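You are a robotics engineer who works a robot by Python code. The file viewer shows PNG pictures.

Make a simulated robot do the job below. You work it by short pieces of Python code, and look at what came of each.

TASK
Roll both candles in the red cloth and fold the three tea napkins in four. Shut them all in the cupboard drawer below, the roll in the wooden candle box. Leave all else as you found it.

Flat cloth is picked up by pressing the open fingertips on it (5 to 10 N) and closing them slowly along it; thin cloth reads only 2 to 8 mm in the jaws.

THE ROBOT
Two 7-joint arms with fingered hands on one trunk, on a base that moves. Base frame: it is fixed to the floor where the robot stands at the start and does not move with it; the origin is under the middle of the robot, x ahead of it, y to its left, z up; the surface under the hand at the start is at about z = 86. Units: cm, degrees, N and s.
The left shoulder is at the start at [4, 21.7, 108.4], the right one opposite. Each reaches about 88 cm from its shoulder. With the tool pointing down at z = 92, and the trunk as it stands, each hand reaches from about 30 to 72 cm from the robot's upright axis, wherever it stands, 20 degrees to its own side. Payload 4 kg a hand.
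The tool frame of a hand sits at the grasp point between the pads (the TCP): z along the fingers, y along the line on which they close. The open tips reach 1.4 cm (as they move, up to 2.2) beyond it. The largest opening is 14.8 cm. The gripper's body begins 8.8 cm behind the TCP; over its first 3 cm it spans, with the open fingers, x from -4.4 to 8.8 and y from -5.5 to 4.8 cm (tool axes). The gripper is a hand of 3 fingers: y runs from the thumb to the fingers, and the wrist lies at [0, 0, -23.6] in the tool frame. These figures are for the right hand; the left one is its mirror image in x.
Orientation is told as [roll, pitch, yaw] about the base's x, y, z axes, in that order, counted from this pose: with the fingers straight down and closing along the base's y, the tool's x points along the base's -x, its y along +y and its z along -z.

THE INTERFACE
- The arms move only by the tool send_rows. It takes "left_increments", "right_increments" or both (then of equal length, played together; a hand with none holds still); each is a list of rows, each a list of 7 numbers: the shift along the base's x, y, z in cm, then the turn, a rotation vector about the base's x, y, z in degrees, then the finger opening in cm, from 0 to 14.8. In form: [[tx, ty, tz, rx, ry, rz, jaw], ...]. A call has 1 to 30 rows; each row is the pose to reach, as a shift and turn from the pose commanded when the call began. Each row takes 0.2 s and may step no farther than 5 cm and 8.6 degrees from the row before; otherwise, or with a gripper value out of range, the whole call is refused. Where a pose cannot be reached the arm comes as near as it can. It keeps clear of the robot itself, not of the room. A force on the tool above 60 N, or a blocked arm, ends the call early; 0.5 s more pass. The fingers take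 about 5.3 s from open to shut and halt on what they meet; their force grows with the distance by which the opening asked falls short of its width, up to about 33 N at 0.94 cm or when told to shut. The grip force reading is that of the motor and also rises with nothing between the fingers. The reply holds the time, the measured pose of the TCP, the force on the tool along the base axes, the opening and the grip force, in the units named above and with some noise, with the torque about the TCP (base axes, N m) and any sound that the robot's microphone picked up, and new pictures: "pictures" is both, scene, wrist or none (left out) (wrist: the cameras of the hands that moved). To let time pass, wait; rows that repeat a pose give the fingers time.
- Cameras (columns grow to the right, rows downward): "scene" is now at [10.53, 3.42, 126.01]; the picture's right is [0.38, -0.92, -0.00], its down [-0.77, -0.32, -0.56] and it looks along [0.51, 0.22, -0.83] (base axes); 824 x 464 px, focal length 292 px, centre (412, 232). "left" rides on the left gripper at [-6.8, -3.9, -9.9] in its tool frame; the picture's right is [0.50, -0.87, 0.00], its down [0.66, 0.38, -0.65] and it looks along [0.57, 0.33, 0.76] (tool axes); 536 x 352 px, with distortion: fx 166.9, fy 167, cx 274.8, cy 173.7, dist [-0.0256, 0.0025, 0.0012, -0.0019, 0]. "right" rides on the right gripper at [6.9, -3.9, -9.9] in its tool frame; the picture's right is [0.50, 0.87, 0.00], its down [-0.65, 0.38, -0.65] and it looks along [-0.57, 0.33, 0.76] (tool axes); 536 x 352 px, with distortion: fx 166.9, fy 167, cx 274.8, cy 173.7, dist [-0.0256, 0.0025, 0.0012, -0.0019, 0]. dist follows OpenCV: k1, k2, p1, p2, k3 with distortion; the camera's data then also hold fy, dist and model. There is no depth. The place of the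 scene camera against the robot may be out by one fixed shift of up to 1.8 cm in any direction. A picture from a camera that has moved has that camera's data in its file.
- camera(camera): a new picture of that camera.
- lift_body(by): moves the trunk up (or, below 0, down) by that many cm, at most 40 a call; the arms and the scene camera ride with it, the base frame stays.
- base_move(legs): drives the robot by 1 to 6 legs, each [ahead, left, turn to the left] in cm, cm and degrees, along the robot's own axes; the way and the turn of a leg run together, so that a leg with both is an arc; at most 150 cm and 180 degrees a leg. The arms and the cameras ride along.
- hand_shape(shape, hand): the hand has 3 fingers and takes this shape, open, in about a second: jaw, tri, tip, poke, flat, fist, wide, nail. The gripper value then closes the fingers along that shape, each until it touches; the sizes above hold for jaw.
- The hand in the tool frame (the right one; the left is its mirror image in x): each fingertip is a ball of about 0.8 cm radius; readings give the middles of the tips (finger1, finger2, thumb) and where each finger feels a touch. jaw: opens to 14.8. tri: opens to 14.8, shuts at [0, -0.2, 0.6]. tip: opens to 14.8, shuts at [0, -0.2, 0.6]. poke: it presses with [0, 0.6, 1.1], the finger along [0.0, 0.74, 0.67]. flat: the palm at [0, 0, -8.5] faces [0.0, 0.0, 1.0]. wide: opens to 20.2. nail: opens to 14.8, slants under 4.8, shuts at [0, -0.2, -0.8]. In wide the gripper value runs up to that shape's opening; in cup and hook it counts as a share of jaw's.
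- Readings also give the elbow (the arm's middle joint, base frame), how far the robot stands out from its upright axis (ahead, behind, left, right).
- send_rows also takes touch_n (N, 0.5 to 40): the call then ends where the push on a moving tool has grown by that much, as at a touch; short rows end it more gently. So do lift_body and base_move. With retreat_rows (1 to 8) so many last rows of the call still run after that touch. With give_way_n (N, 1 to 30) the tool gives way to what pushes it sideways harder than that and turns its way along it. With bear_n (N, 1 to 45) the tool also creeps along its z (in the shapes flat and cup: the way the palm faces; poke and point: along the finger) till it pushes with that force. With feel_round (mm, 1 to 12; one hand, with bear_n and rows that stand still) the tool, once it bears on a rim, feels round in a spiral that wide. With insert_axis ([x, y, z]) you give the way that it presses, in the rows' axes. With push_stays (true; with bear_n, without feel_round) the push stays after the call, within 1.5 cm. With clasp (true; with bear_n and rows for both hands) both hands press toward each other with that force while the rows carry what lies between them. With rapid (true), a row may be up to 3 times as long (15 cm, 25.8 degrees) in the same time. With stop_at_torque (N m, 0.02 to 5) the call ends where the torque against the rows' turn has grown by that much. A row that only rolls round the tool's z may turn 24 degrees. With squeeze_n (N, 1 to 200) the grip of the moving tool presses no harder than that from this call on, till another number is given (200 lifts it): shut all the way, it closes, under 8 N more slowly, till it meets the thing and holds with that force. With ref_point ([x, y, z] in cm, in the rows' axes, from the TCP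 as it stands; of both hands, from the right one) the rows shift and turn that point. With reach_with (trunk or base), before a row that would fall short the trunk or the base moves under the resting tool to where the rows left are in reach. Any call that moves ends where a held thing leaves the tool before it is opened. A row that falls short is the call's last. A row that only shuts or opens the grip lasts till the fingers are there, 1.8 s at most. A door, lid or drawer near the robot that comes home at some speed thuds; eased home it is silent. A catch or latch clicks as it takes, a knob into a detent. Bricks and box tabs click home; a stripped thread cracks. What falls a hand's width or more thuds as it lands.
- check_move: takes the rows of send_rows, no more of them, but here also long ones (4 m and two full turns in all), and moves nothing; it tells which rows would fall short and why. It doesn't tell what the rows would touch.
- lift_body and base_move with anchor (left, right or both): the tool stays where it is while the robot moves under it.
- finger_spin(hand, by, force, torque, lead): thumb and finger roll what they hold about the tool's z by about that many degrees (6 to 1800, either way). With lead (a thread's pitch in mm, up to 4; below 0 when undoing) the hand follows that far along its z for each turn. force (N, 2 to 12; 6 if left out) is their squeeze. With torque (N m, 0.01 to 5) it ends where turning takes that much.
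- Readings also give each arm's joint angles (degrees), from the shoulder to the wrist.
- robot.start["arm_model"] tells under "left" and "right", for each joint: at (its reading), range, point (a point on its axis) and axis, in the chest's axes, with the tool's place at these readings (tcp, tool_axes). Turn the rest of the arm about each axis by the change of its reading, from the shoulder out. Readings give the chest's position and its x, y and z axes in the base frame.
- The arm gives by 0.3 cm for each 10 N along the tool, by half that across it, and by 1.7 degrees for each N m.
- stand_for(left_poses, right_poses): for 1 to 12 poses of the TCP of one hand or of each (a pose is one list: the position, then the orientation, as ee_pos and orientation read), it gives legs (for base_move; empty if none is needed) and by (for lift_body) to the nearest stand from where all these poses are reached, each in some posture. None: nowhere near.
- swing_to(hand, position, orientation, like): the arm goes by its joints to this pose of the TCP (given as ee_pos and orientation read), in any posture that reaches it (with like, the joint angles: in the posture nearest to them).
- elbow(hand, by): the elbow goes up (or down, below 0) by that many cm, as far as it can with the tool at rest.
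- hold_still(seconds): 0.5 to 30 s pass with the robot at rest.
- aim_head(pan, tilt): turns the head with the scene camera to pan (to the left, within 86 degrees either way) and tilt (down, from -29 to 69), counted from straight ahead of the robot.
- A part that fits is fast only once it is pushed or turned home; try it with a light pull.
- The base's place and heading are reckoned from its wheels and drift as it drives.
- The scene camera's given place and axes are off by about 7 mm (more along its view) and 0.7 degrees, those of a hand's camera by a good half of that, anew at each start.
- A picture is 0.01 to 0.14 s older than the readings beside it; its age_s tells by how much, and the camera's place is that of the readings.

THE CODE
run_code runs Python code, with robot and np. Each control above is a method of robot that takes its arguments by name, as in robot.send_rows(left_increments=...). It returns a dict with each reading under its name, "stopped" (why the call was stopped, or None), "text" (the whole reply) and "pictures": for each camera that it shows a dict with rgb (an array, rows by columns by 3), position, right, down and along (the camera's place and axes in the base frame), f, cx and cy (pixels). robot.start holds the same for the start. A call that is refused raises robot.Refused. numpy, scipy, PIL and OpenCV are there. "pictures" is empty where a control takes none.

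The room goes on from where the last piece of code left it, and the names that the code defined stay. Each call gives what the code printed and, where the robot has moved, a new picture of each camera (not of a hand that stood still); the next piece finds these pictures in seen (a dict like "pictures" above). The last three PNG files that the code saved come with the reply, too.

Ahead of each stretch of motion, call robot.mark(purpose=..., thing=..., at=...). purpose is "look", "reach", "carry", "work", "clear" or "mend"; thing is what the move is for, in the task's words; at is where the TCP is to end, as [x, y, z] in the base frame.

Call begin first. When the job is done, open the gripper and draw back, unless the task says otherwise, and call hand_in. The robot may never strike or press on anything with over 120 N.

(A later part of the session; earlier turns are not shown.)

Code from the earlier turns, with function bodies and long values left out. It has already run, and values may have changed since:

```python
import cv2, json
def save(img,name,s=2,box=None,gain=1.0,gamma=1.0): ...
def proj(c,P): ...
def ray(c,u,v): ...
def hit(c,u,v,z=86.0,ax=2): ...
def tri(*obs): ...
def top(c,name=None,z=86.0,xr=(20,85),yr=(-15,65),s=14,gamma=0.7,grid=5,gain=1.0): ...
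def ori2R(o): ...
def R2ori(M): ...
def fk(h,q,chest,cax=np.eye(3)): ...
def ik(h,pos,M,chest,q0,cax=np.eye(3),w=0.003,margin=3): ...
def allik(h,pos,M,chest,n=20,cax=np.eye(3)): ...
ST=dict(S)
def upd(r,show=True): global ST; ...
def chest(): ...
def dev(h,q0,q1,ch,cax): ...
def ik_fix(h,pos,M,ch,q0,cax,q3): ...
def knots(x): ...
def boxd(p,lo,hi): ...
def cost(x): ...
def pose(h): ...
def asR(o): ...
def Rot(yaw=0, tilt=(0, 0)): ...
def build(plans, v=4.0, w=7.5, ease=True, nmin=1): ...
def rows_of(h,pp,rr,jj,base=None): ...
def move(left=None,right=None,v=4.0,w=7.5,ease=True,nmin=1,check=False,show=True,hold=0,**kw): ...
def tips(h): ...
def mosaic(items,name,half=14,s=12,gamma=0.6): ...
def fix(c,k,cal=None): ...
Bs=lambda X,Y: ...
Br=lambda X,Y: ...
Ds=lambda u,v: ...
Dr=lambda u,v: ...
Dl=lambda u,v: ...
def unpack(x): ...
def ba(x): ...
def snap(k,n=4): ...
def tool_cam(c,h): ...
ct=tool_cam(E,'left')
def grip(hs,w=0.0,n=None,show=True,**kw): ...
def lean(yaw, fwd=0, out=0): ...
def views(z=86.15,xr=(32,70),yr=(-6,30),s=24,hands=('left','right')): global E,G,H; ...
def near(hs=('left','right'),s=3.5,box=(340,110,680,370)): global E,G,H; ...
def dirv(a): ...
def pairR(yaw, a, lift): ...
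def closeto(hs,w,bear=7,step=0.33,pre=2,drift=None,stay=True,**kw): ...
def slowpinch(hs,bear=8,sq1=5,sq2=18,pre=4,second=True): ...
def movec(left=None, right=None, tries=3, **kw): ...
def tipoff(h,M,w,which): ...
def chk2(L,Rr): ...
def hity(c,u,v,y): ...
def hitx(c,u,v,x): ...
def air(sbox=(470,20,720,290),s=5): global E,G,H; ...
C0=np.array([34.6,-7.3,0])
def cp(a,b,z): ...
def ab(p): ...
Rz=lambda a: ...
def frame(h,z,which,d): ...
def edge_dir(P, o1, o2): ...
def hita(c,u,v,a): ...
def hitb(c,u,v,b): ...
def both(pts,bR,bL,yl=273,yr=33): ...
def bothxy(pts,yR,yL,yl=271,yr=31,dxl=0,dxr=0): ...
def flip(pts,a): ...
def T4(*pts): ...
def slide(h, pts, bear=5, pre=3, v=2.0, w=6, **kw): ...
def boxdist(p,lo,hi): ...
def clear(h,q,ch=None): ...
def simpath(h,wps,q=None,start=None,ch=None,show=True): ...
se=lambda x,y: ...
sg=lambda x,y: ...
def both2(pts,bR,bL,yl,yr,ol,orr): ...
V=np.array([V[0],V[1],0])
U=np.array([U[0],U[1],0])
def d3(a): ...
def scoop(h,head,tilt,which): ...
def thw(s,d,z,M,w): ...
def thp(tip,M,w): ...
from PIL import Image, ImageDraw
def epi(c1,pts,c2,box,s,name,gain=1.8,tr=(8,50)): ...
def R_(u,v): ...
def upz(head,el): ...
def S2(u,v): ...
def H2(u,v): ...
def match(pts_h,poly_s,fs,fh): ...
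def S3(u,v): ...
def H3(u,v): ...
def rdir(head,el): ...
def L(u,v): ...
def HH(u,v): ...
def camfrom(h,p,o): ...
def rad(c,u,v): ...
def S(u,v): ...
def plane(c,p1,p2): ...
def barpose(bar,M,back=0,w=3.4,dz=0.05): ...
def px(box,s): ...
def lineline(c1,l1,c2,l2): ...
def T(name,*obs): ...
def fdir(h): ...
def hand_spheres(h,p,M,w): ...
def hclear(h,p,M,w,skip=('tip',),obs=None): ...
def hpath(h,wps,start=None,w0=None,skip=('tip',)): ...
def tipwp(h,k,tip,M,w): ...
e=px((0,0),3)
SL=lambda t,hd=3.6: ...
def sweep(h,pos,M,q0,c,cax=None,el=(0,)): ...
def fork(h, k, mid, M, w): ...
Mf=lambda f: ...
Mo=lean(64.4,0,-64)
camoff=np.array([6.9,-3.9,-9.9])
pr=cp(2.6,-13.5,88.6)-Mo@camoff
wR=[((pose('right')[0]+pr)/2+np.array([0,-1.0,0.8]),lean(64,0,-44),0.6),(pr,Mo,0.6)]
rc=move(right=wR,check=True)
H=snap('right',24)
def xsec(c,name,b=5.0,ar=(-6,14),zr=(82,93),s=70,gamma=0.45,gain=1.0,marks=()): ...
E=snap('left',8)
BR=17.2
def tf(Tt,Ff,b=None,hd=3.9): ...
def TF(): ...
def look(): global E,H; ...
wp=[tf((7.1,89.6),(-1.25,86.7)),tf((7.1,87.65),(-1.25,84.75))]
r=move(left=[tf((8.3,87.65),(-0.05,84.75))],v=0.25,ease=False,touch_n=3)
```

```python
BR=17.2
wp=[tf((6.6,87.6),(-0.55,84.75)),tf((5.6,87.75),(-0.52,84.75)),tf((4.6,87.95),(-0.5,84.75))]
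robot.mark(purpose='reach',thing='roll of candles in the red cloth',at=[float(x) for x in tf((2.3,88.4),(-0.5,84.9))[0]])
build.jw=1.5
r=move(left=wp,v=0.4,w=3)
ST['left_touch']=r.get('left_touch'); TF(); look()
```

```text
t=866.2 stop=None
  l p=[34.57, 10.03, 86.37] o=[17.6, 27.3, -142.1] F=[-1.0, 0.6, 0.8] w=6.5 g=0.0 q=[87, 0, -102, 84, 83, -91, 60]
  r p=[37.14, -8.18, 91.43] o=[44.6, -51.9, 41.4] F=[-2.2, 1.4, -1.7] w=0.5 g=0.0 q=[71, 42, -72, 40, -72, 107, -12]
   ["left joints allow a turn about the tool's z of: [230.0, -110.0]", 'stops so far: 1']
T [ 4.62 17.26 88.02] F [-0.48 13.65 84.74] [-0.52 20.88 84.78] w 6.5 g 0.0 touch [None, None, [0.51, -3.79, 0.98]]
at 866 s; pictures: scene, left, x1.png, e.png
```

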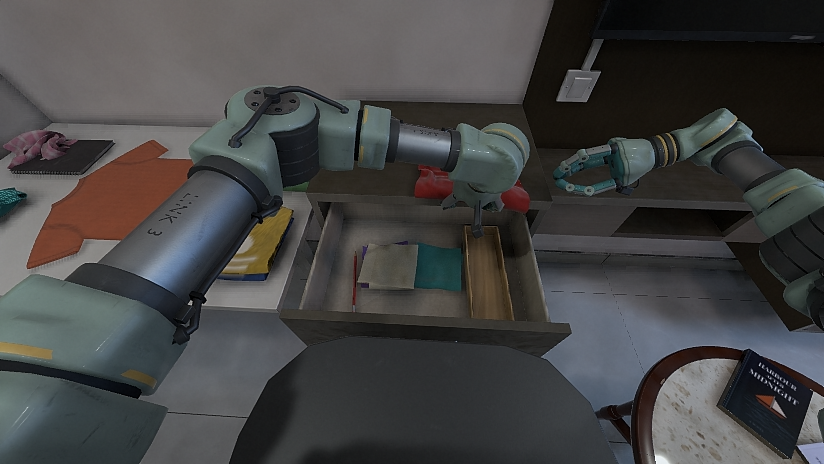

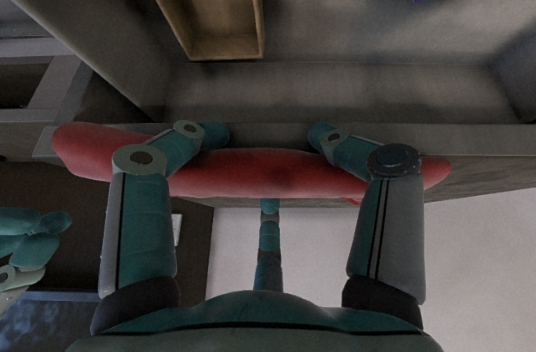

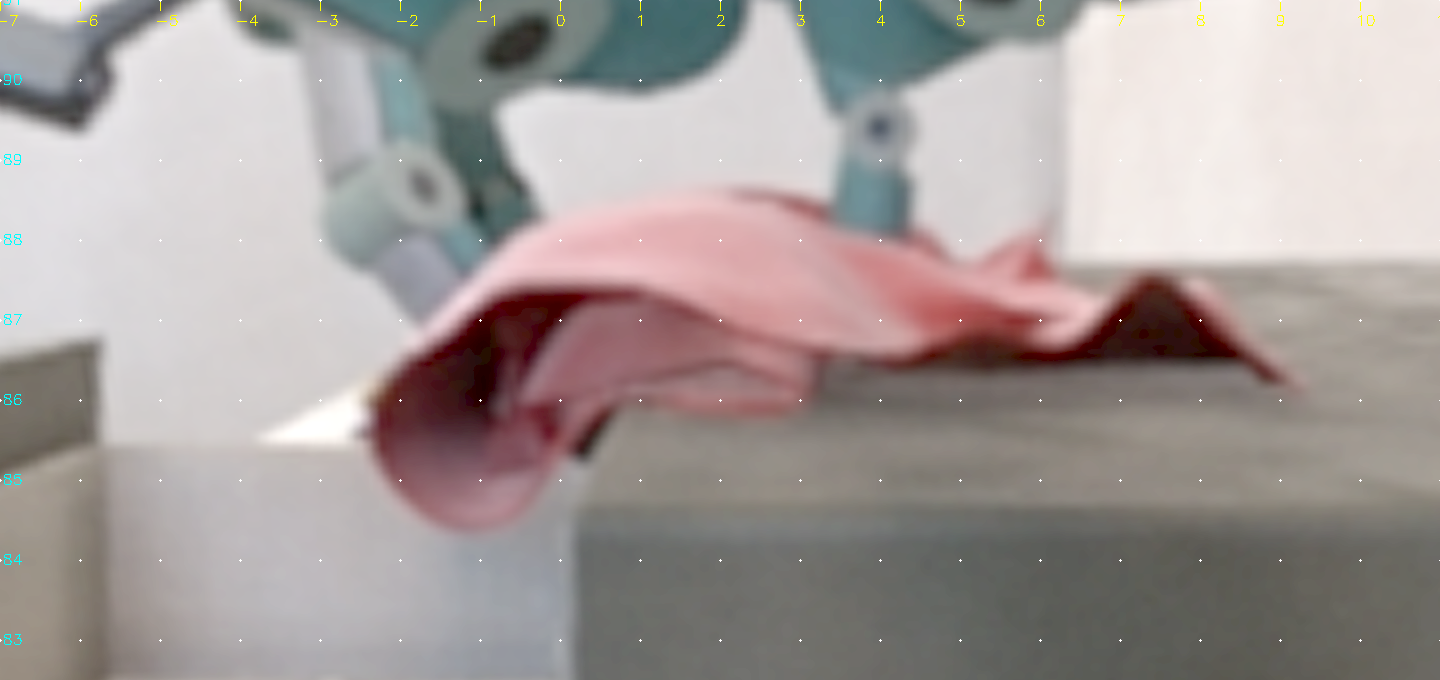

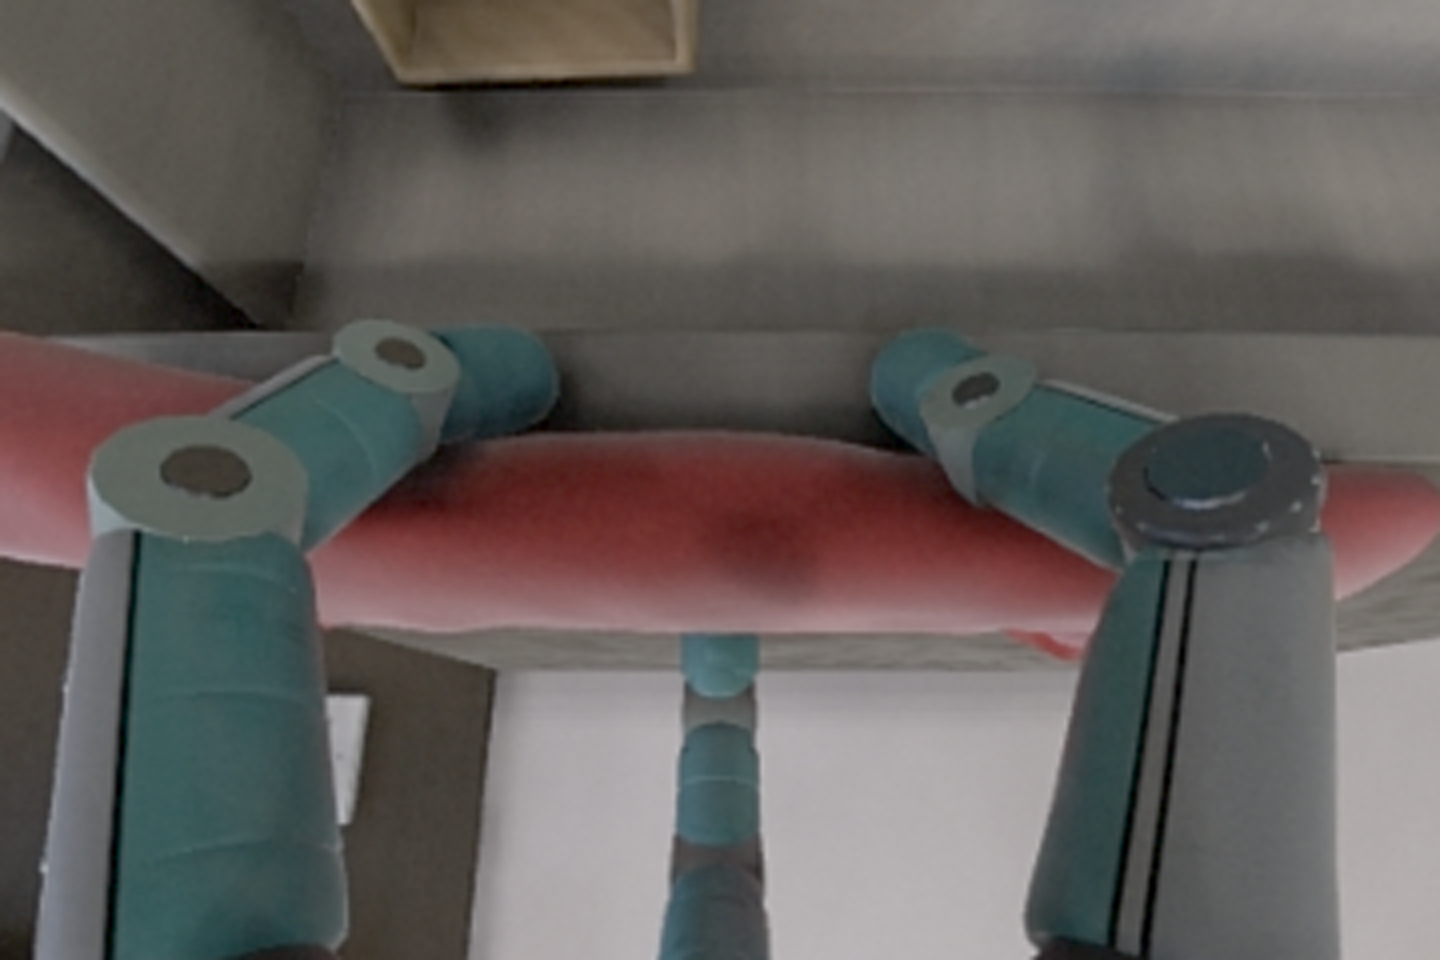

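```python
G=snap('scene',10); save(G,'g.png',10,box=(405,140,545,235),gamma=0.55); save(E,'e.png',3,gamma=0.6)
xsec(H,'x2.png',b=4.7,ar=(-4,6),zr=(83.5,89.5),s=120,gamma=0.8,gain=3.2)
print(ST['left_wrist_torque'],ST['left_ft_force'],ST['left_fingertips'])
```

```text
[-0.04, 0.0, -0.05] [-1.0, 0.6, 0.8] [[-3.63, 2.11, 0.63], [3.43, 2.06, 0.56], [0.02, -4.14, 0.58]]
at 866 s; pictures: g.png, e.png, x2.png
```

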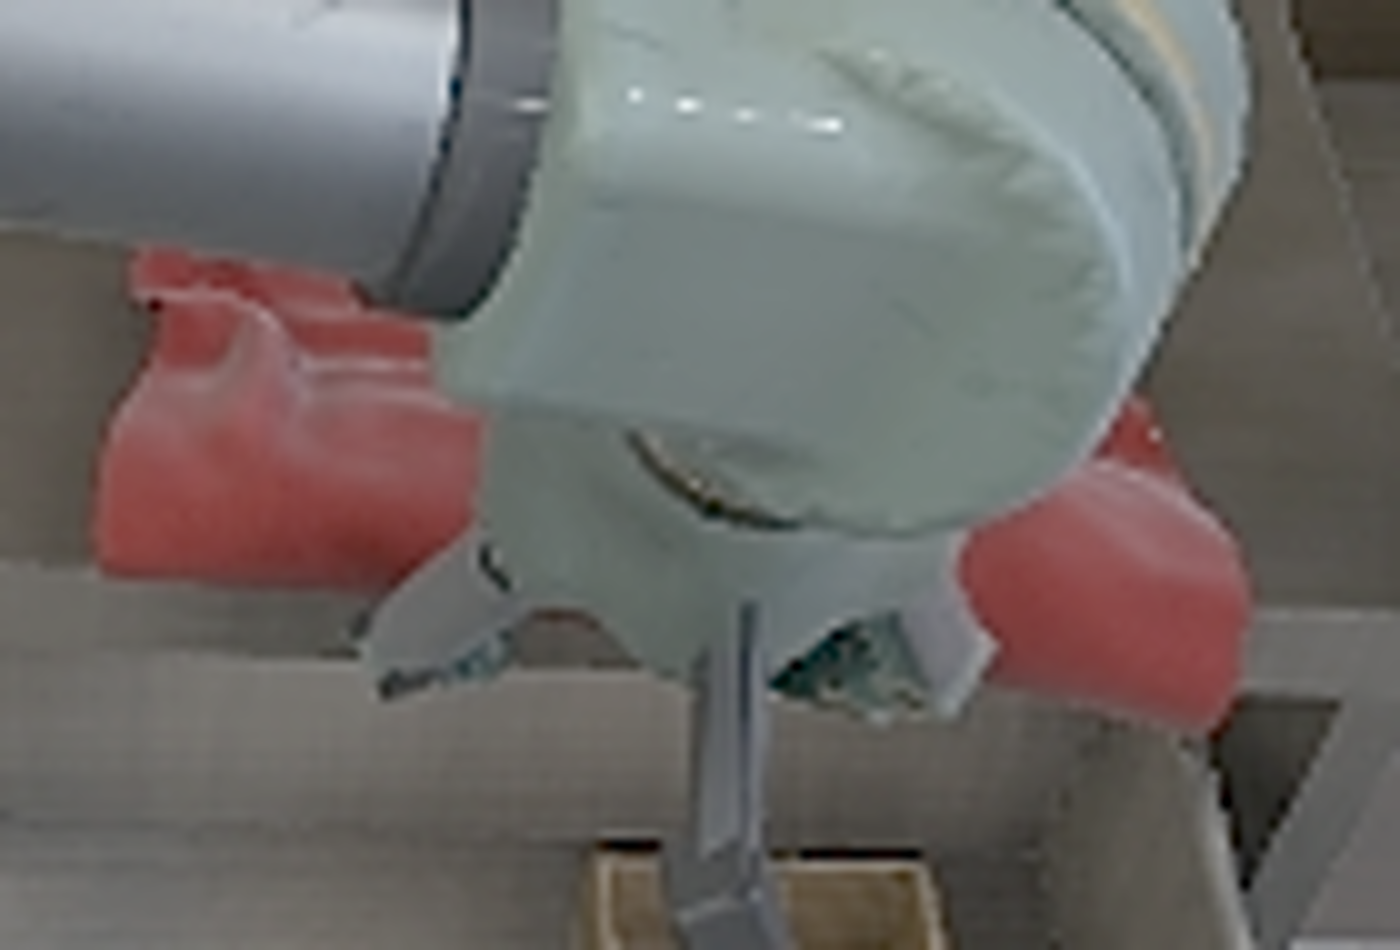

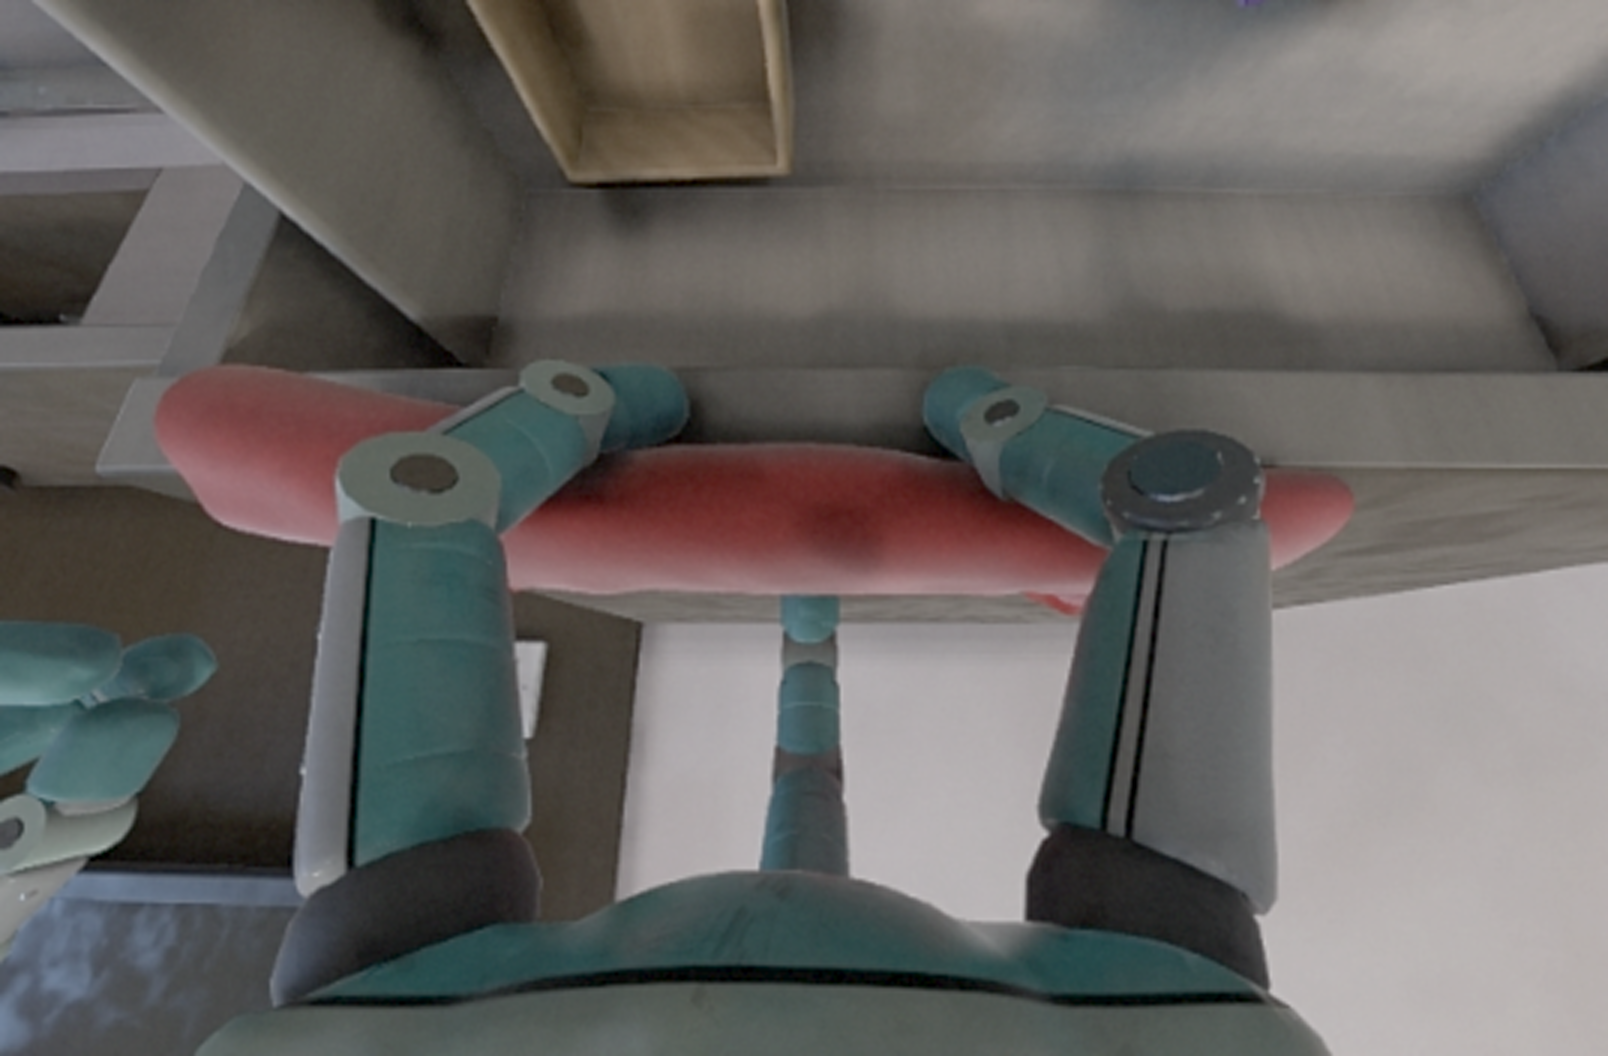

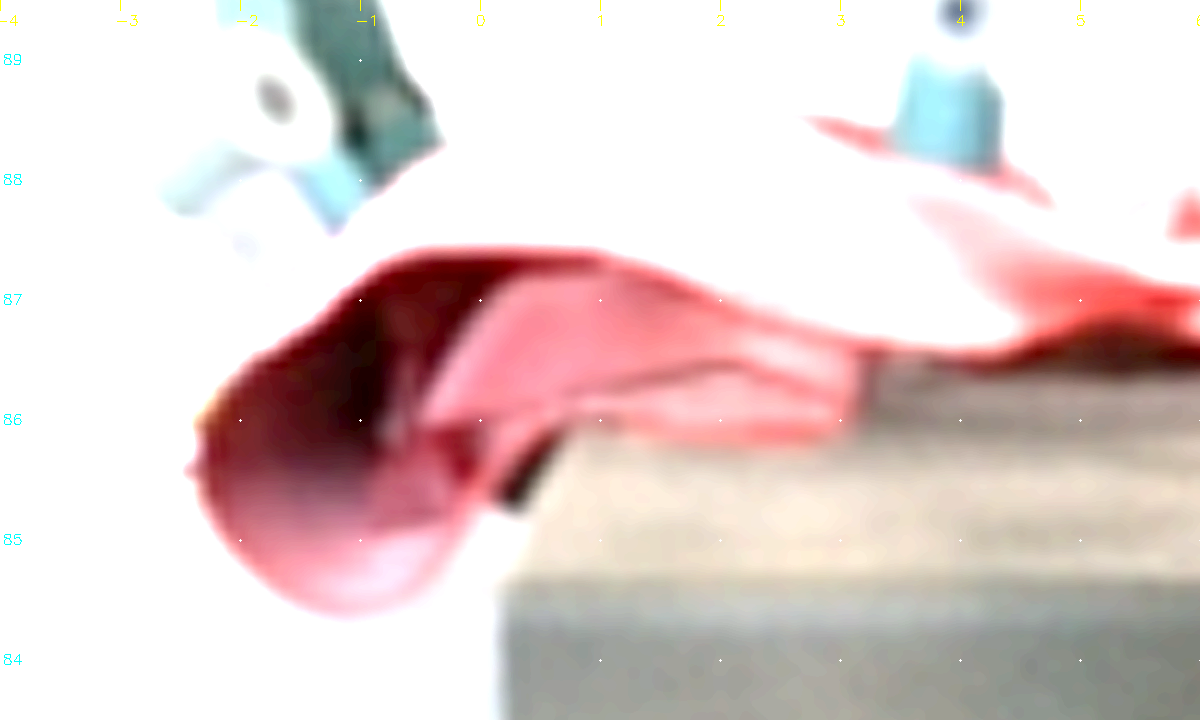

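```python
top(ct,'t.png',z=87.1,xr=(42,72),yr=(8,46),s=36,gamma=0.7,grid=2); print(ct['position']); save(ct,'c.png',3,gamma=0.7)
```

```text
[ -6.69348395  -4.34442863 -10.04919256]
at 866 s; pictures: t.png, c.png
```

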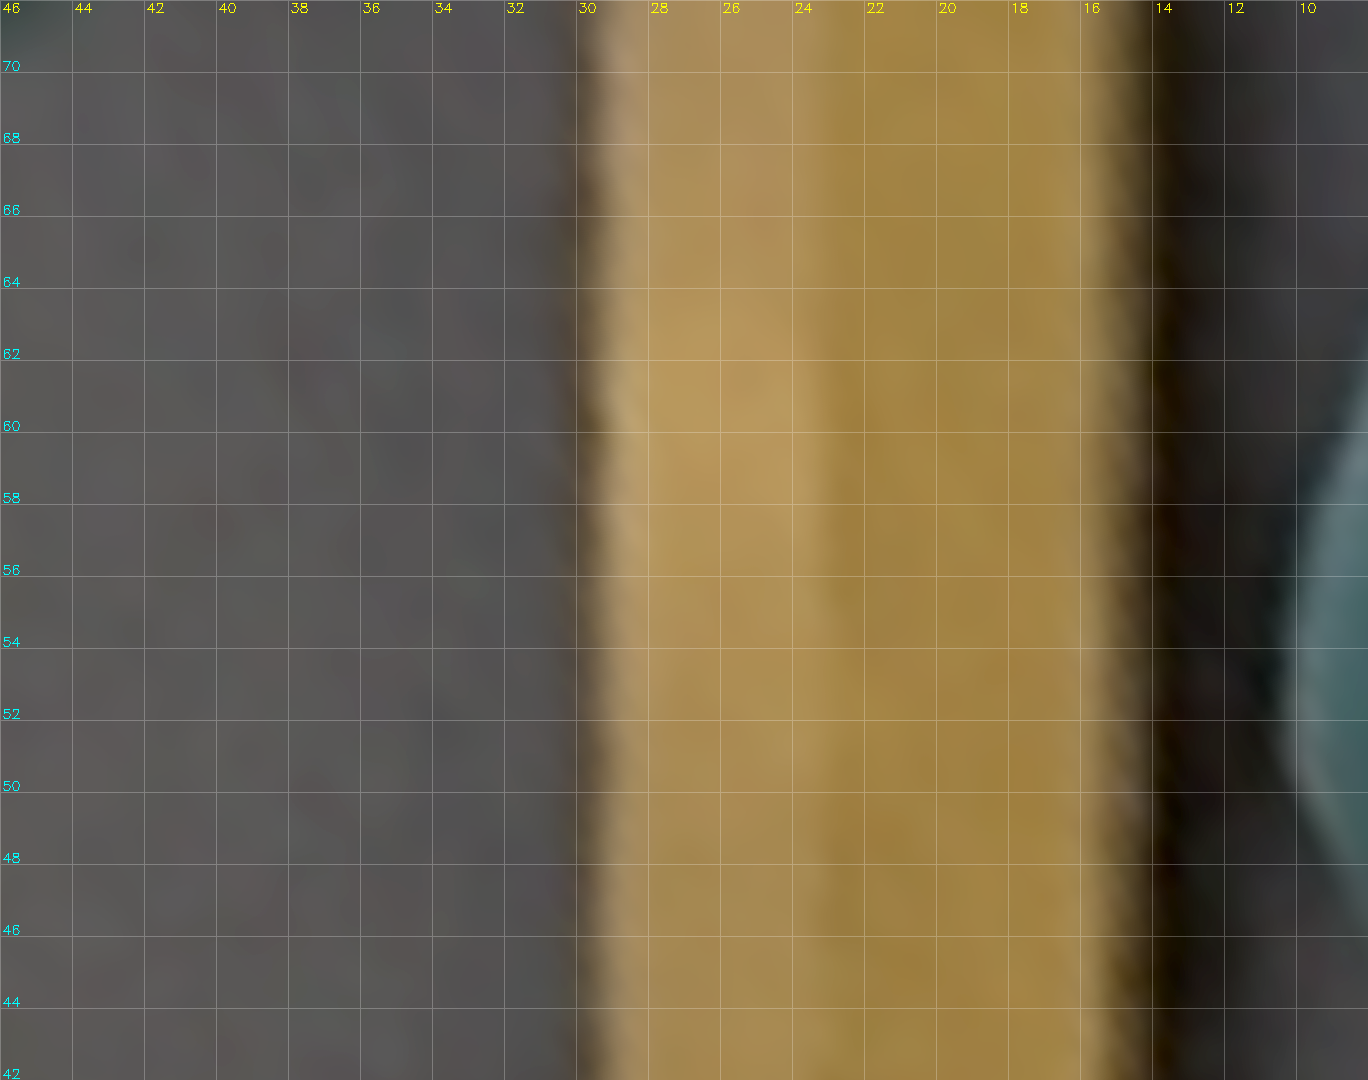

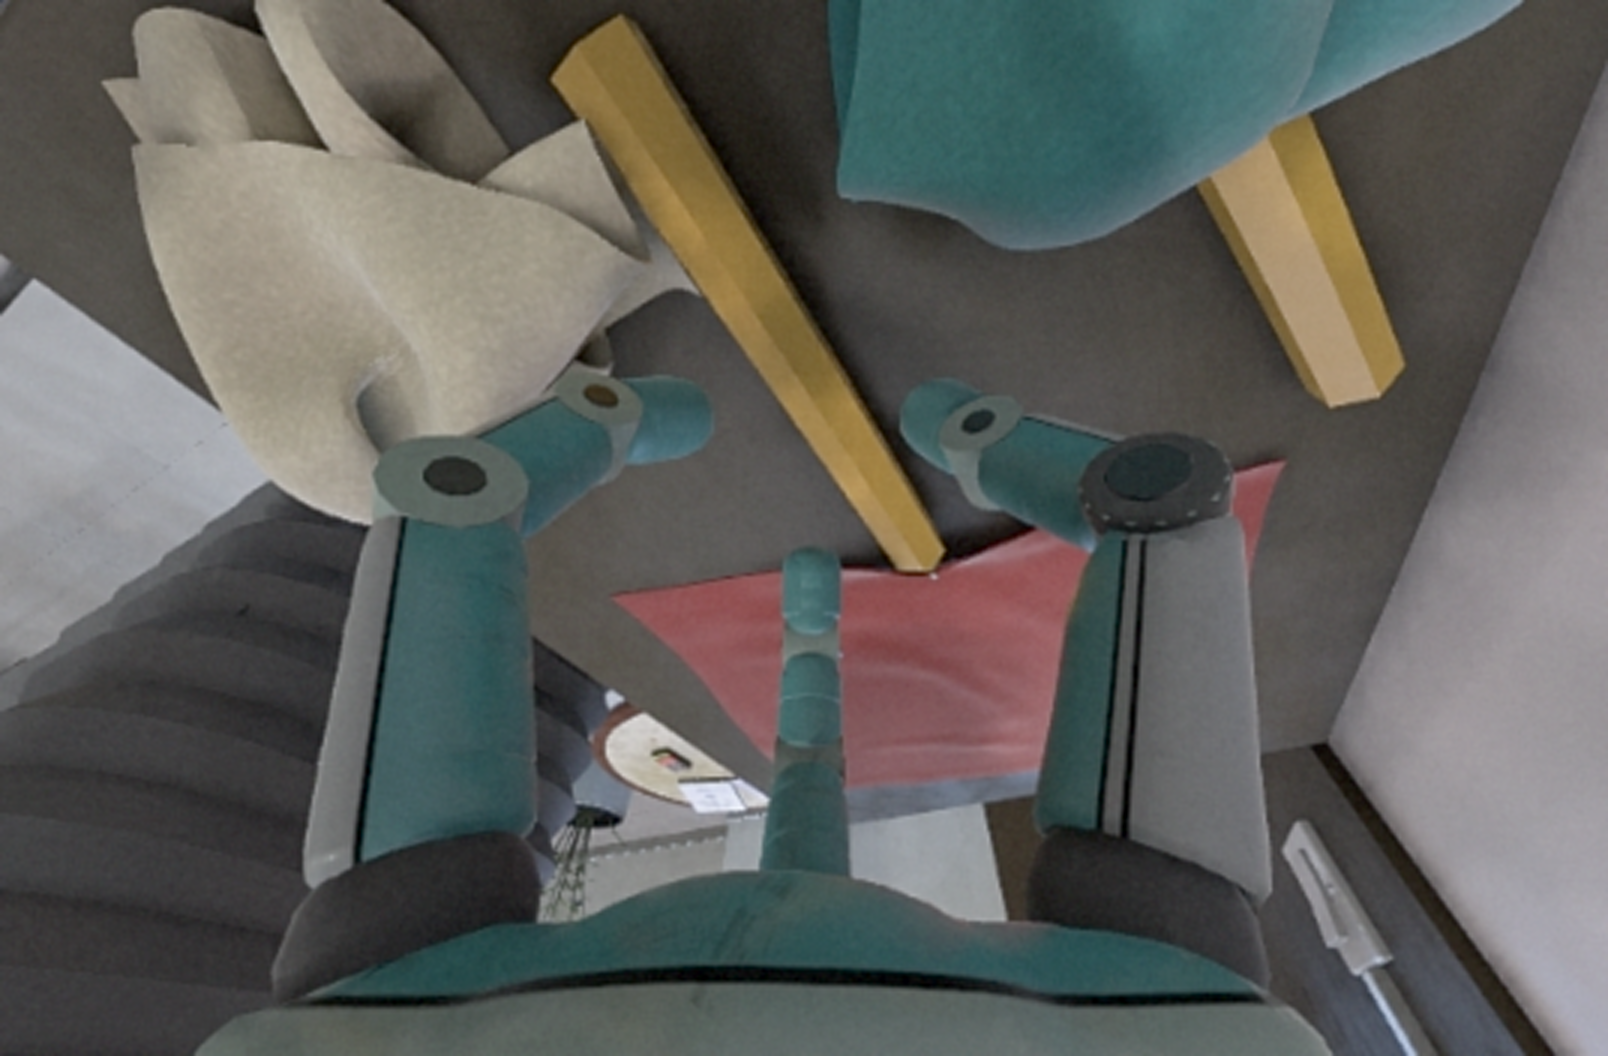

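```python
P1=hit(ct,*e(588,48),5); P2=hit(ct,*e(920,558),5); L=np.linalg.norm(P1-P2); k=18.5/L; print(P1,P2,L,k)
C=ct['position']; A1=C+(P1-C)*k; A2=C+(P2-C)*k; ax=(A2-A1)/18.5
def dl(q):
    d=ray(ct,*e(*q)); n=np.cross(d,ax); n/=np.linalg.norm(n); return (A1-C)@n
for qa,qb in (((553,80),(622,15)),((698,290),(765,240)),((893,565),(945,550))): print(round(dl(qa)-dl(qb),2))
```

```text
[-10.11  -0.29   5.  ] [ 8.31 -0.23  5.  ] 18.420097719610503 1.0043377772260367
-2.06
-2.3
-2.19
at 866 s; pictures: none, as the robot has not moved
```

```python
wp=[tf((5.05,88.0),(-0.6,84.6),17.3),tf((5.2,88.0),(-0.6,84.6),18.5),tf((4.5,88.05),(-0.55,84.65),18.5),tf((3.8,88.15),(-0.55,84.7),18.5)]
print([round(x[2],2) for x in wp])
r=move(left=wp,v=0.4,w=3); BR=18.5
ST['left_touch']=r.get('left_touch'); TF(); look(); save(E,'e.png',3,gamma=0.6)
```

```text
[np.float64(7.19), np.float64(7.36), np.float64(6.52), np.float64(5.8)]
t=869.0 stop=None
  l p=[34.13, 11.21, 86.34] o=[22.2, 32.0, -139.6] F=[0.1, 0.8, 0.6] w=5.83 g=0.3 q=[87, 1, -104, 91, 75, -93, 68]
  r p=[37.15, -8.17, 91.43] o=[44.6, -51.9, 41.4] F=[-2.3, 1.2, -2.0] w=0.5 g=0.1 q=[71, 42, -72, 40, -72, 107, -12]
   ["left joints allow a turn about the tool's z of: [250.0, -110.0]", 'stops so far: 1']
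T [ 3.73 18.52 88.1 ] F [-0.61 15.09 84.69] [-0.56 21.81 84.63] w 5.83 g 0.3 touch [[-3.08, 2.28, 1.63], None, None]
at 869 s; pictures: scene, left, x1.png, e.png
```

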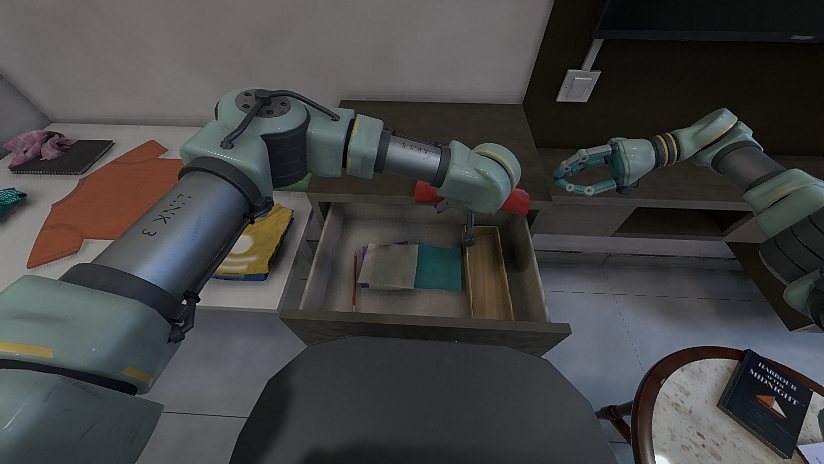

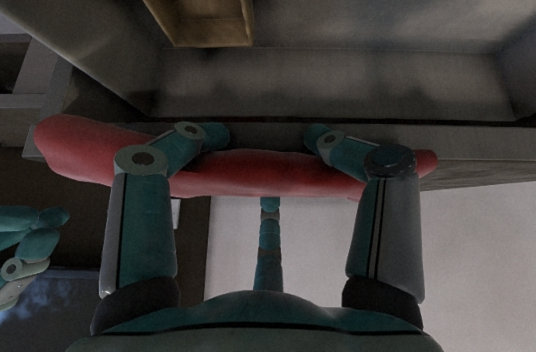

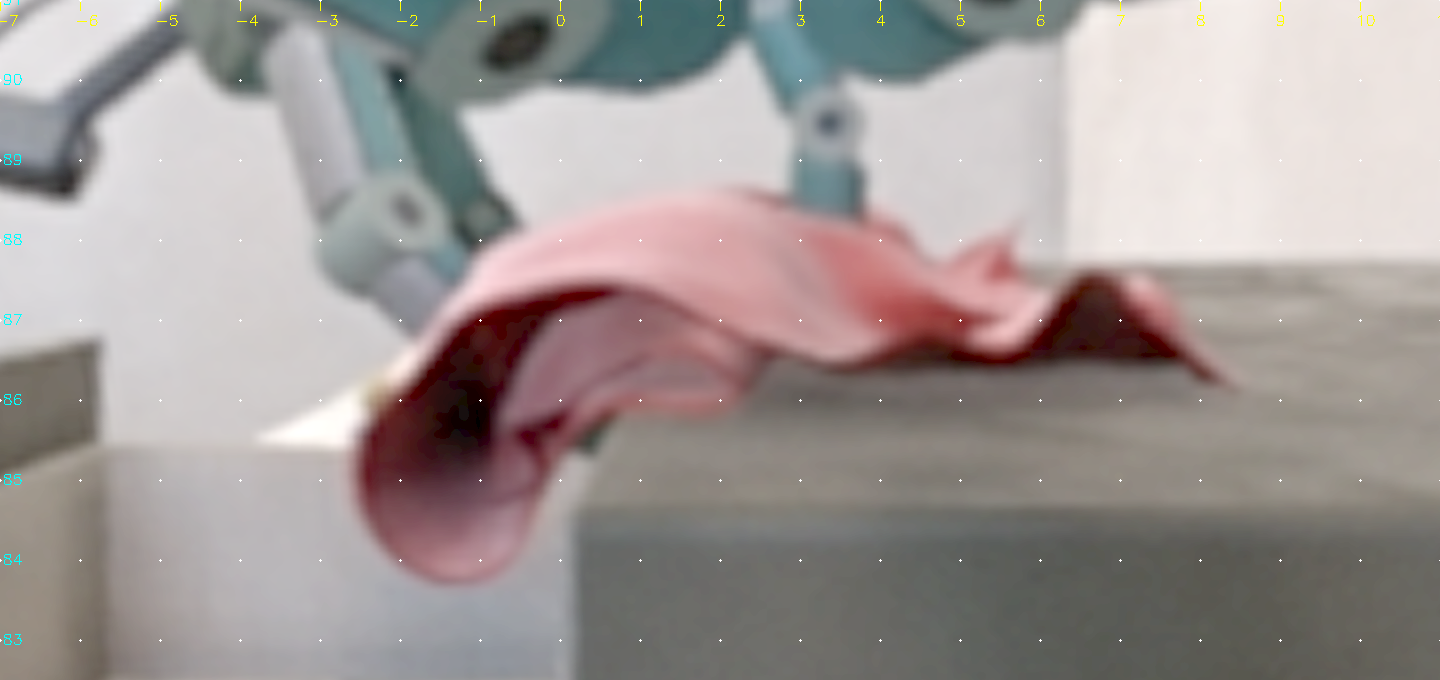

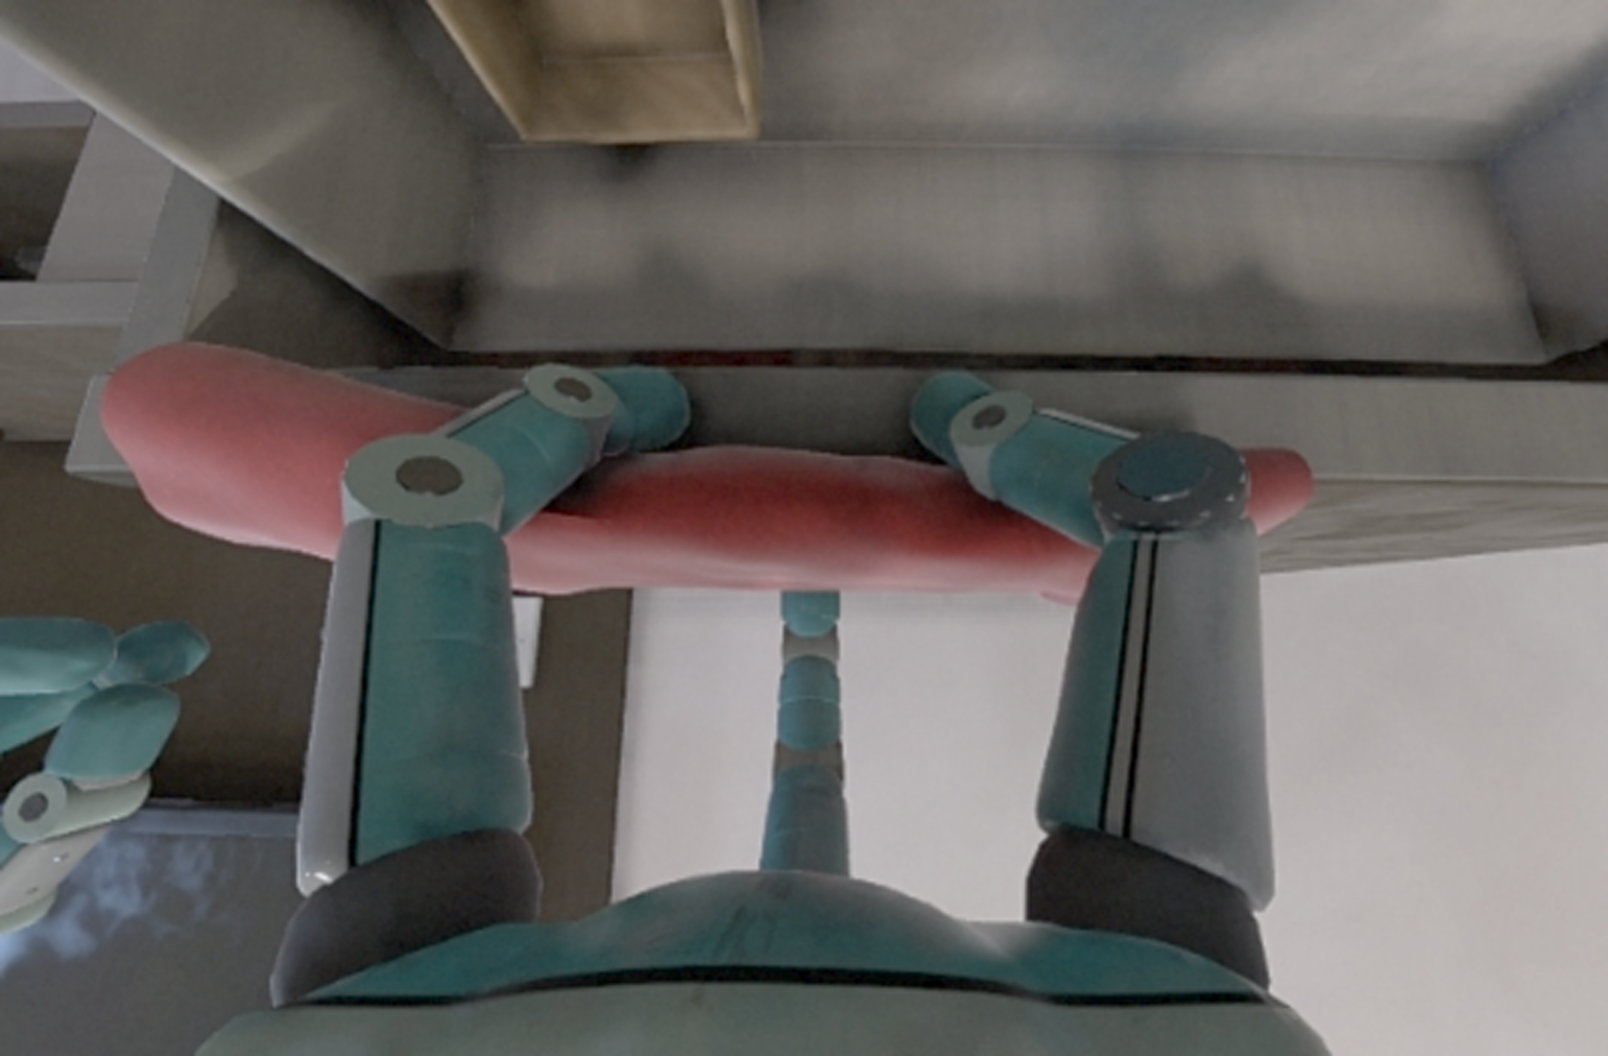

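```python
wp=[tf((3.1,88.3),(-0.62,84.7)),tf((2.45,88.45),(-0.62,84.8))]
print([round(x[2],2) for x in wp])
r=move(left=wp,v=0.35,w=2.5)
ST['left_touch']=r.get('left_touch'); TF(); look(); save(E,'e.png',3,gamma=0.6); print(ST['left_fingertips'])
```

```text
[np.float64(5.3), np.float64(4.76)]
t=871.0 stop=None
  l p=[33.48, 11.2, 86.44] o=[30.9, 41.4, -134.3] F=[0.2, 1.3, 0.0] w=4.8 g=0.1 q=[85, 0, -109, 97, 65, -102, 82]
  r p=[37.13, -8.19, 91.44] o=[44.6, -51.9, 41.4] F=[-2.3, 1.3, -1.7] w=0.5 g=0.1 q=[71, 42, -72, 40, -72, 107, -12]
   ["left joints allow a turn about the tool's z of: [270.0, -150.0]", 'stops so far: 1']
T [ 2.48 18.58 88.53] F [-0.67 15.69 84.79] [-0.67 21.25 84.82] w 4.8 g 0.1 touch None
[[-2.85, 1.62, 0.6], [2.83, 1.61, 0.62], [-0.02, -3.16, 0.61]]
at 871 s; pictures: scene, left, x1.png, e.png
```

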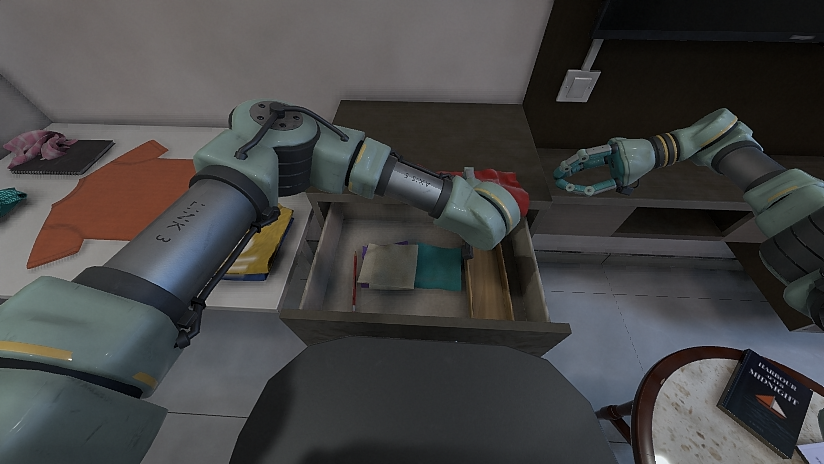

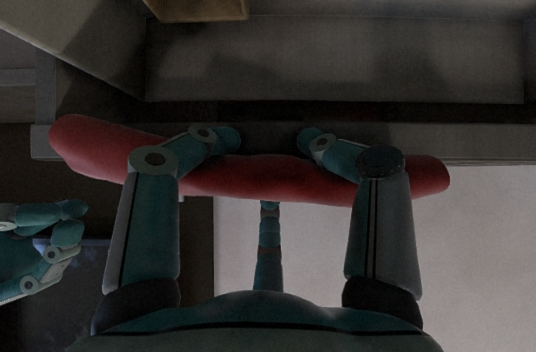

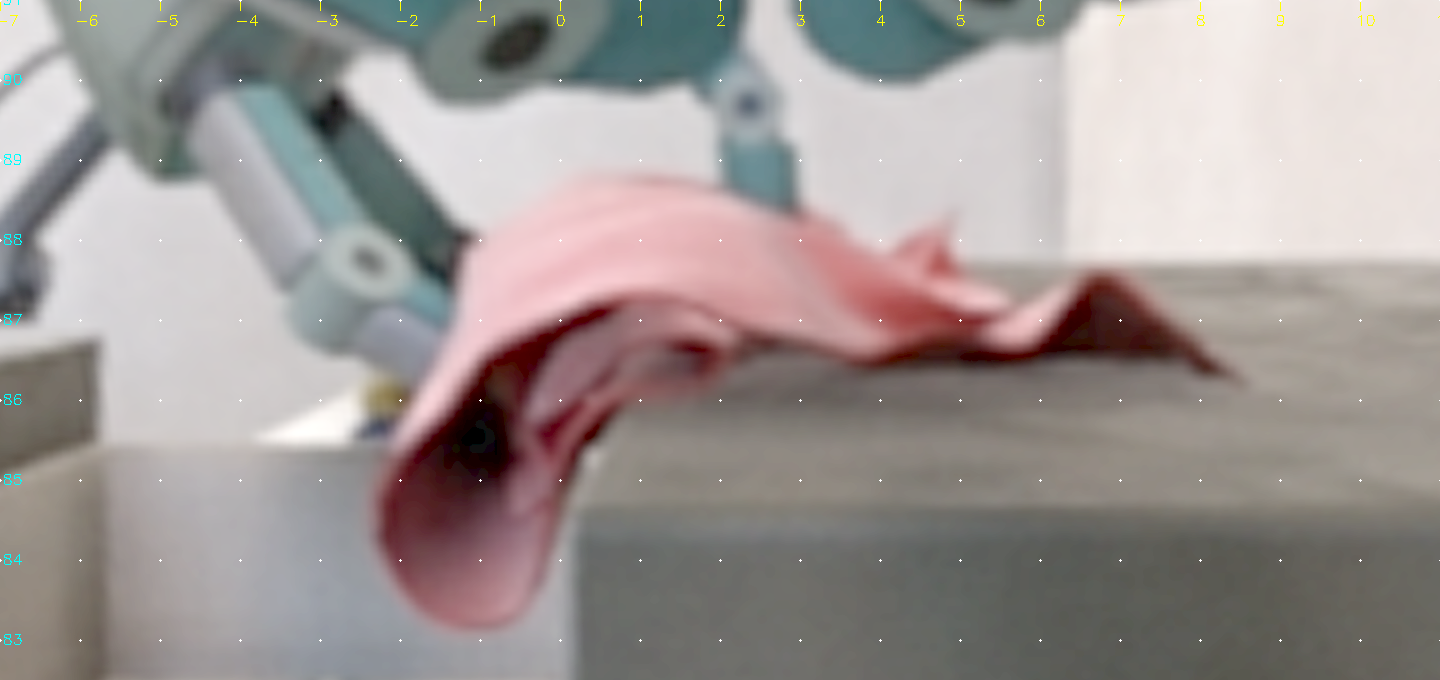

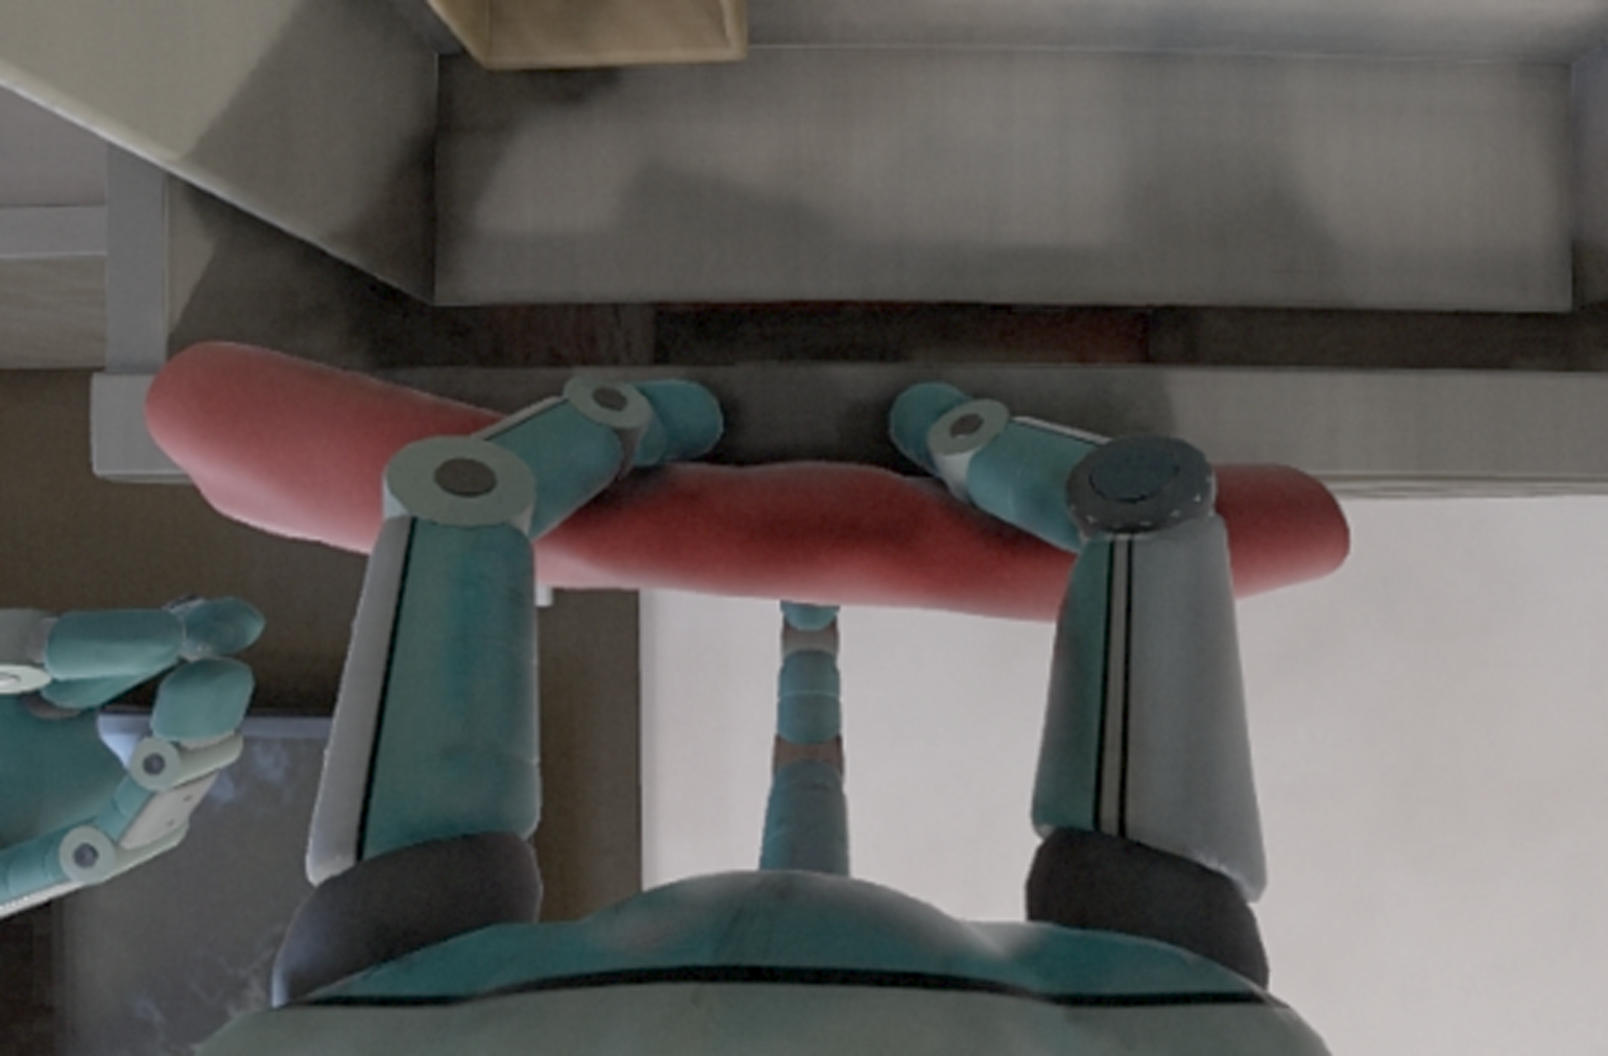

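```python
print(ab(E['position']))
print('upper',[ab(hita(E,*e(*q),-1.3)) for q in ((215,512),(370,553),(540,585),(640,590),(800,600),(920,608),(1050,620),(1240,598),(1340,565))])
print('lower',[ab(hita(E,*e(*q),-1.3)) for q in ((220,342),(350,372),(495,415),(660,465),(820,461),(930,480),(1240,465),(1310,478))])
G=snap('scene',10); save(G,'g.png',10,box=(405,140,545,235),gamma=0.55)
xsec(H,'x2.png',b=10,ar=(-5,5),zr=(81.5,90),s=110,gamma=0.8,gain=3.2); save(E,'e.png',4,box=(30,90,470,230),gamma=0.6,gain=1.7)
```

```text
[-12.77  18.98  86.88]
upper [array([-1.3 ,  4.69, 86.8 ]), array([-1.3 ,  8.44, 87.77]), array([-1.3 , 12.44, 88.5 ]), array([-1.3 , 14.75, 88.62]), array([-1.3 , 18.43, 88.85]), array([-1.3 , 21.19, 89.04]), array([-1.3 , 24.22, 89.33]), array([-1.3 , 28.77, 88.83]), array([-1.3 , 31.24, 88.06])]
lower [array([-1.3 ,  4.85, 82.81]), array([-1.3 ,  7.99, 83.56]), array([-1.3 , 11.42, 84.59]), array([-1.3 , 15.23, 85.75]), array([-1.3 , 18.89, 85.66]), array([-1.3 , 21.41, 86.09]), array([-1.3 , 28.73, 85.71]), array([-1.3 , 30.46, 86.01])]
at 871 s; pictures: g.png, x2.png, e.png
```

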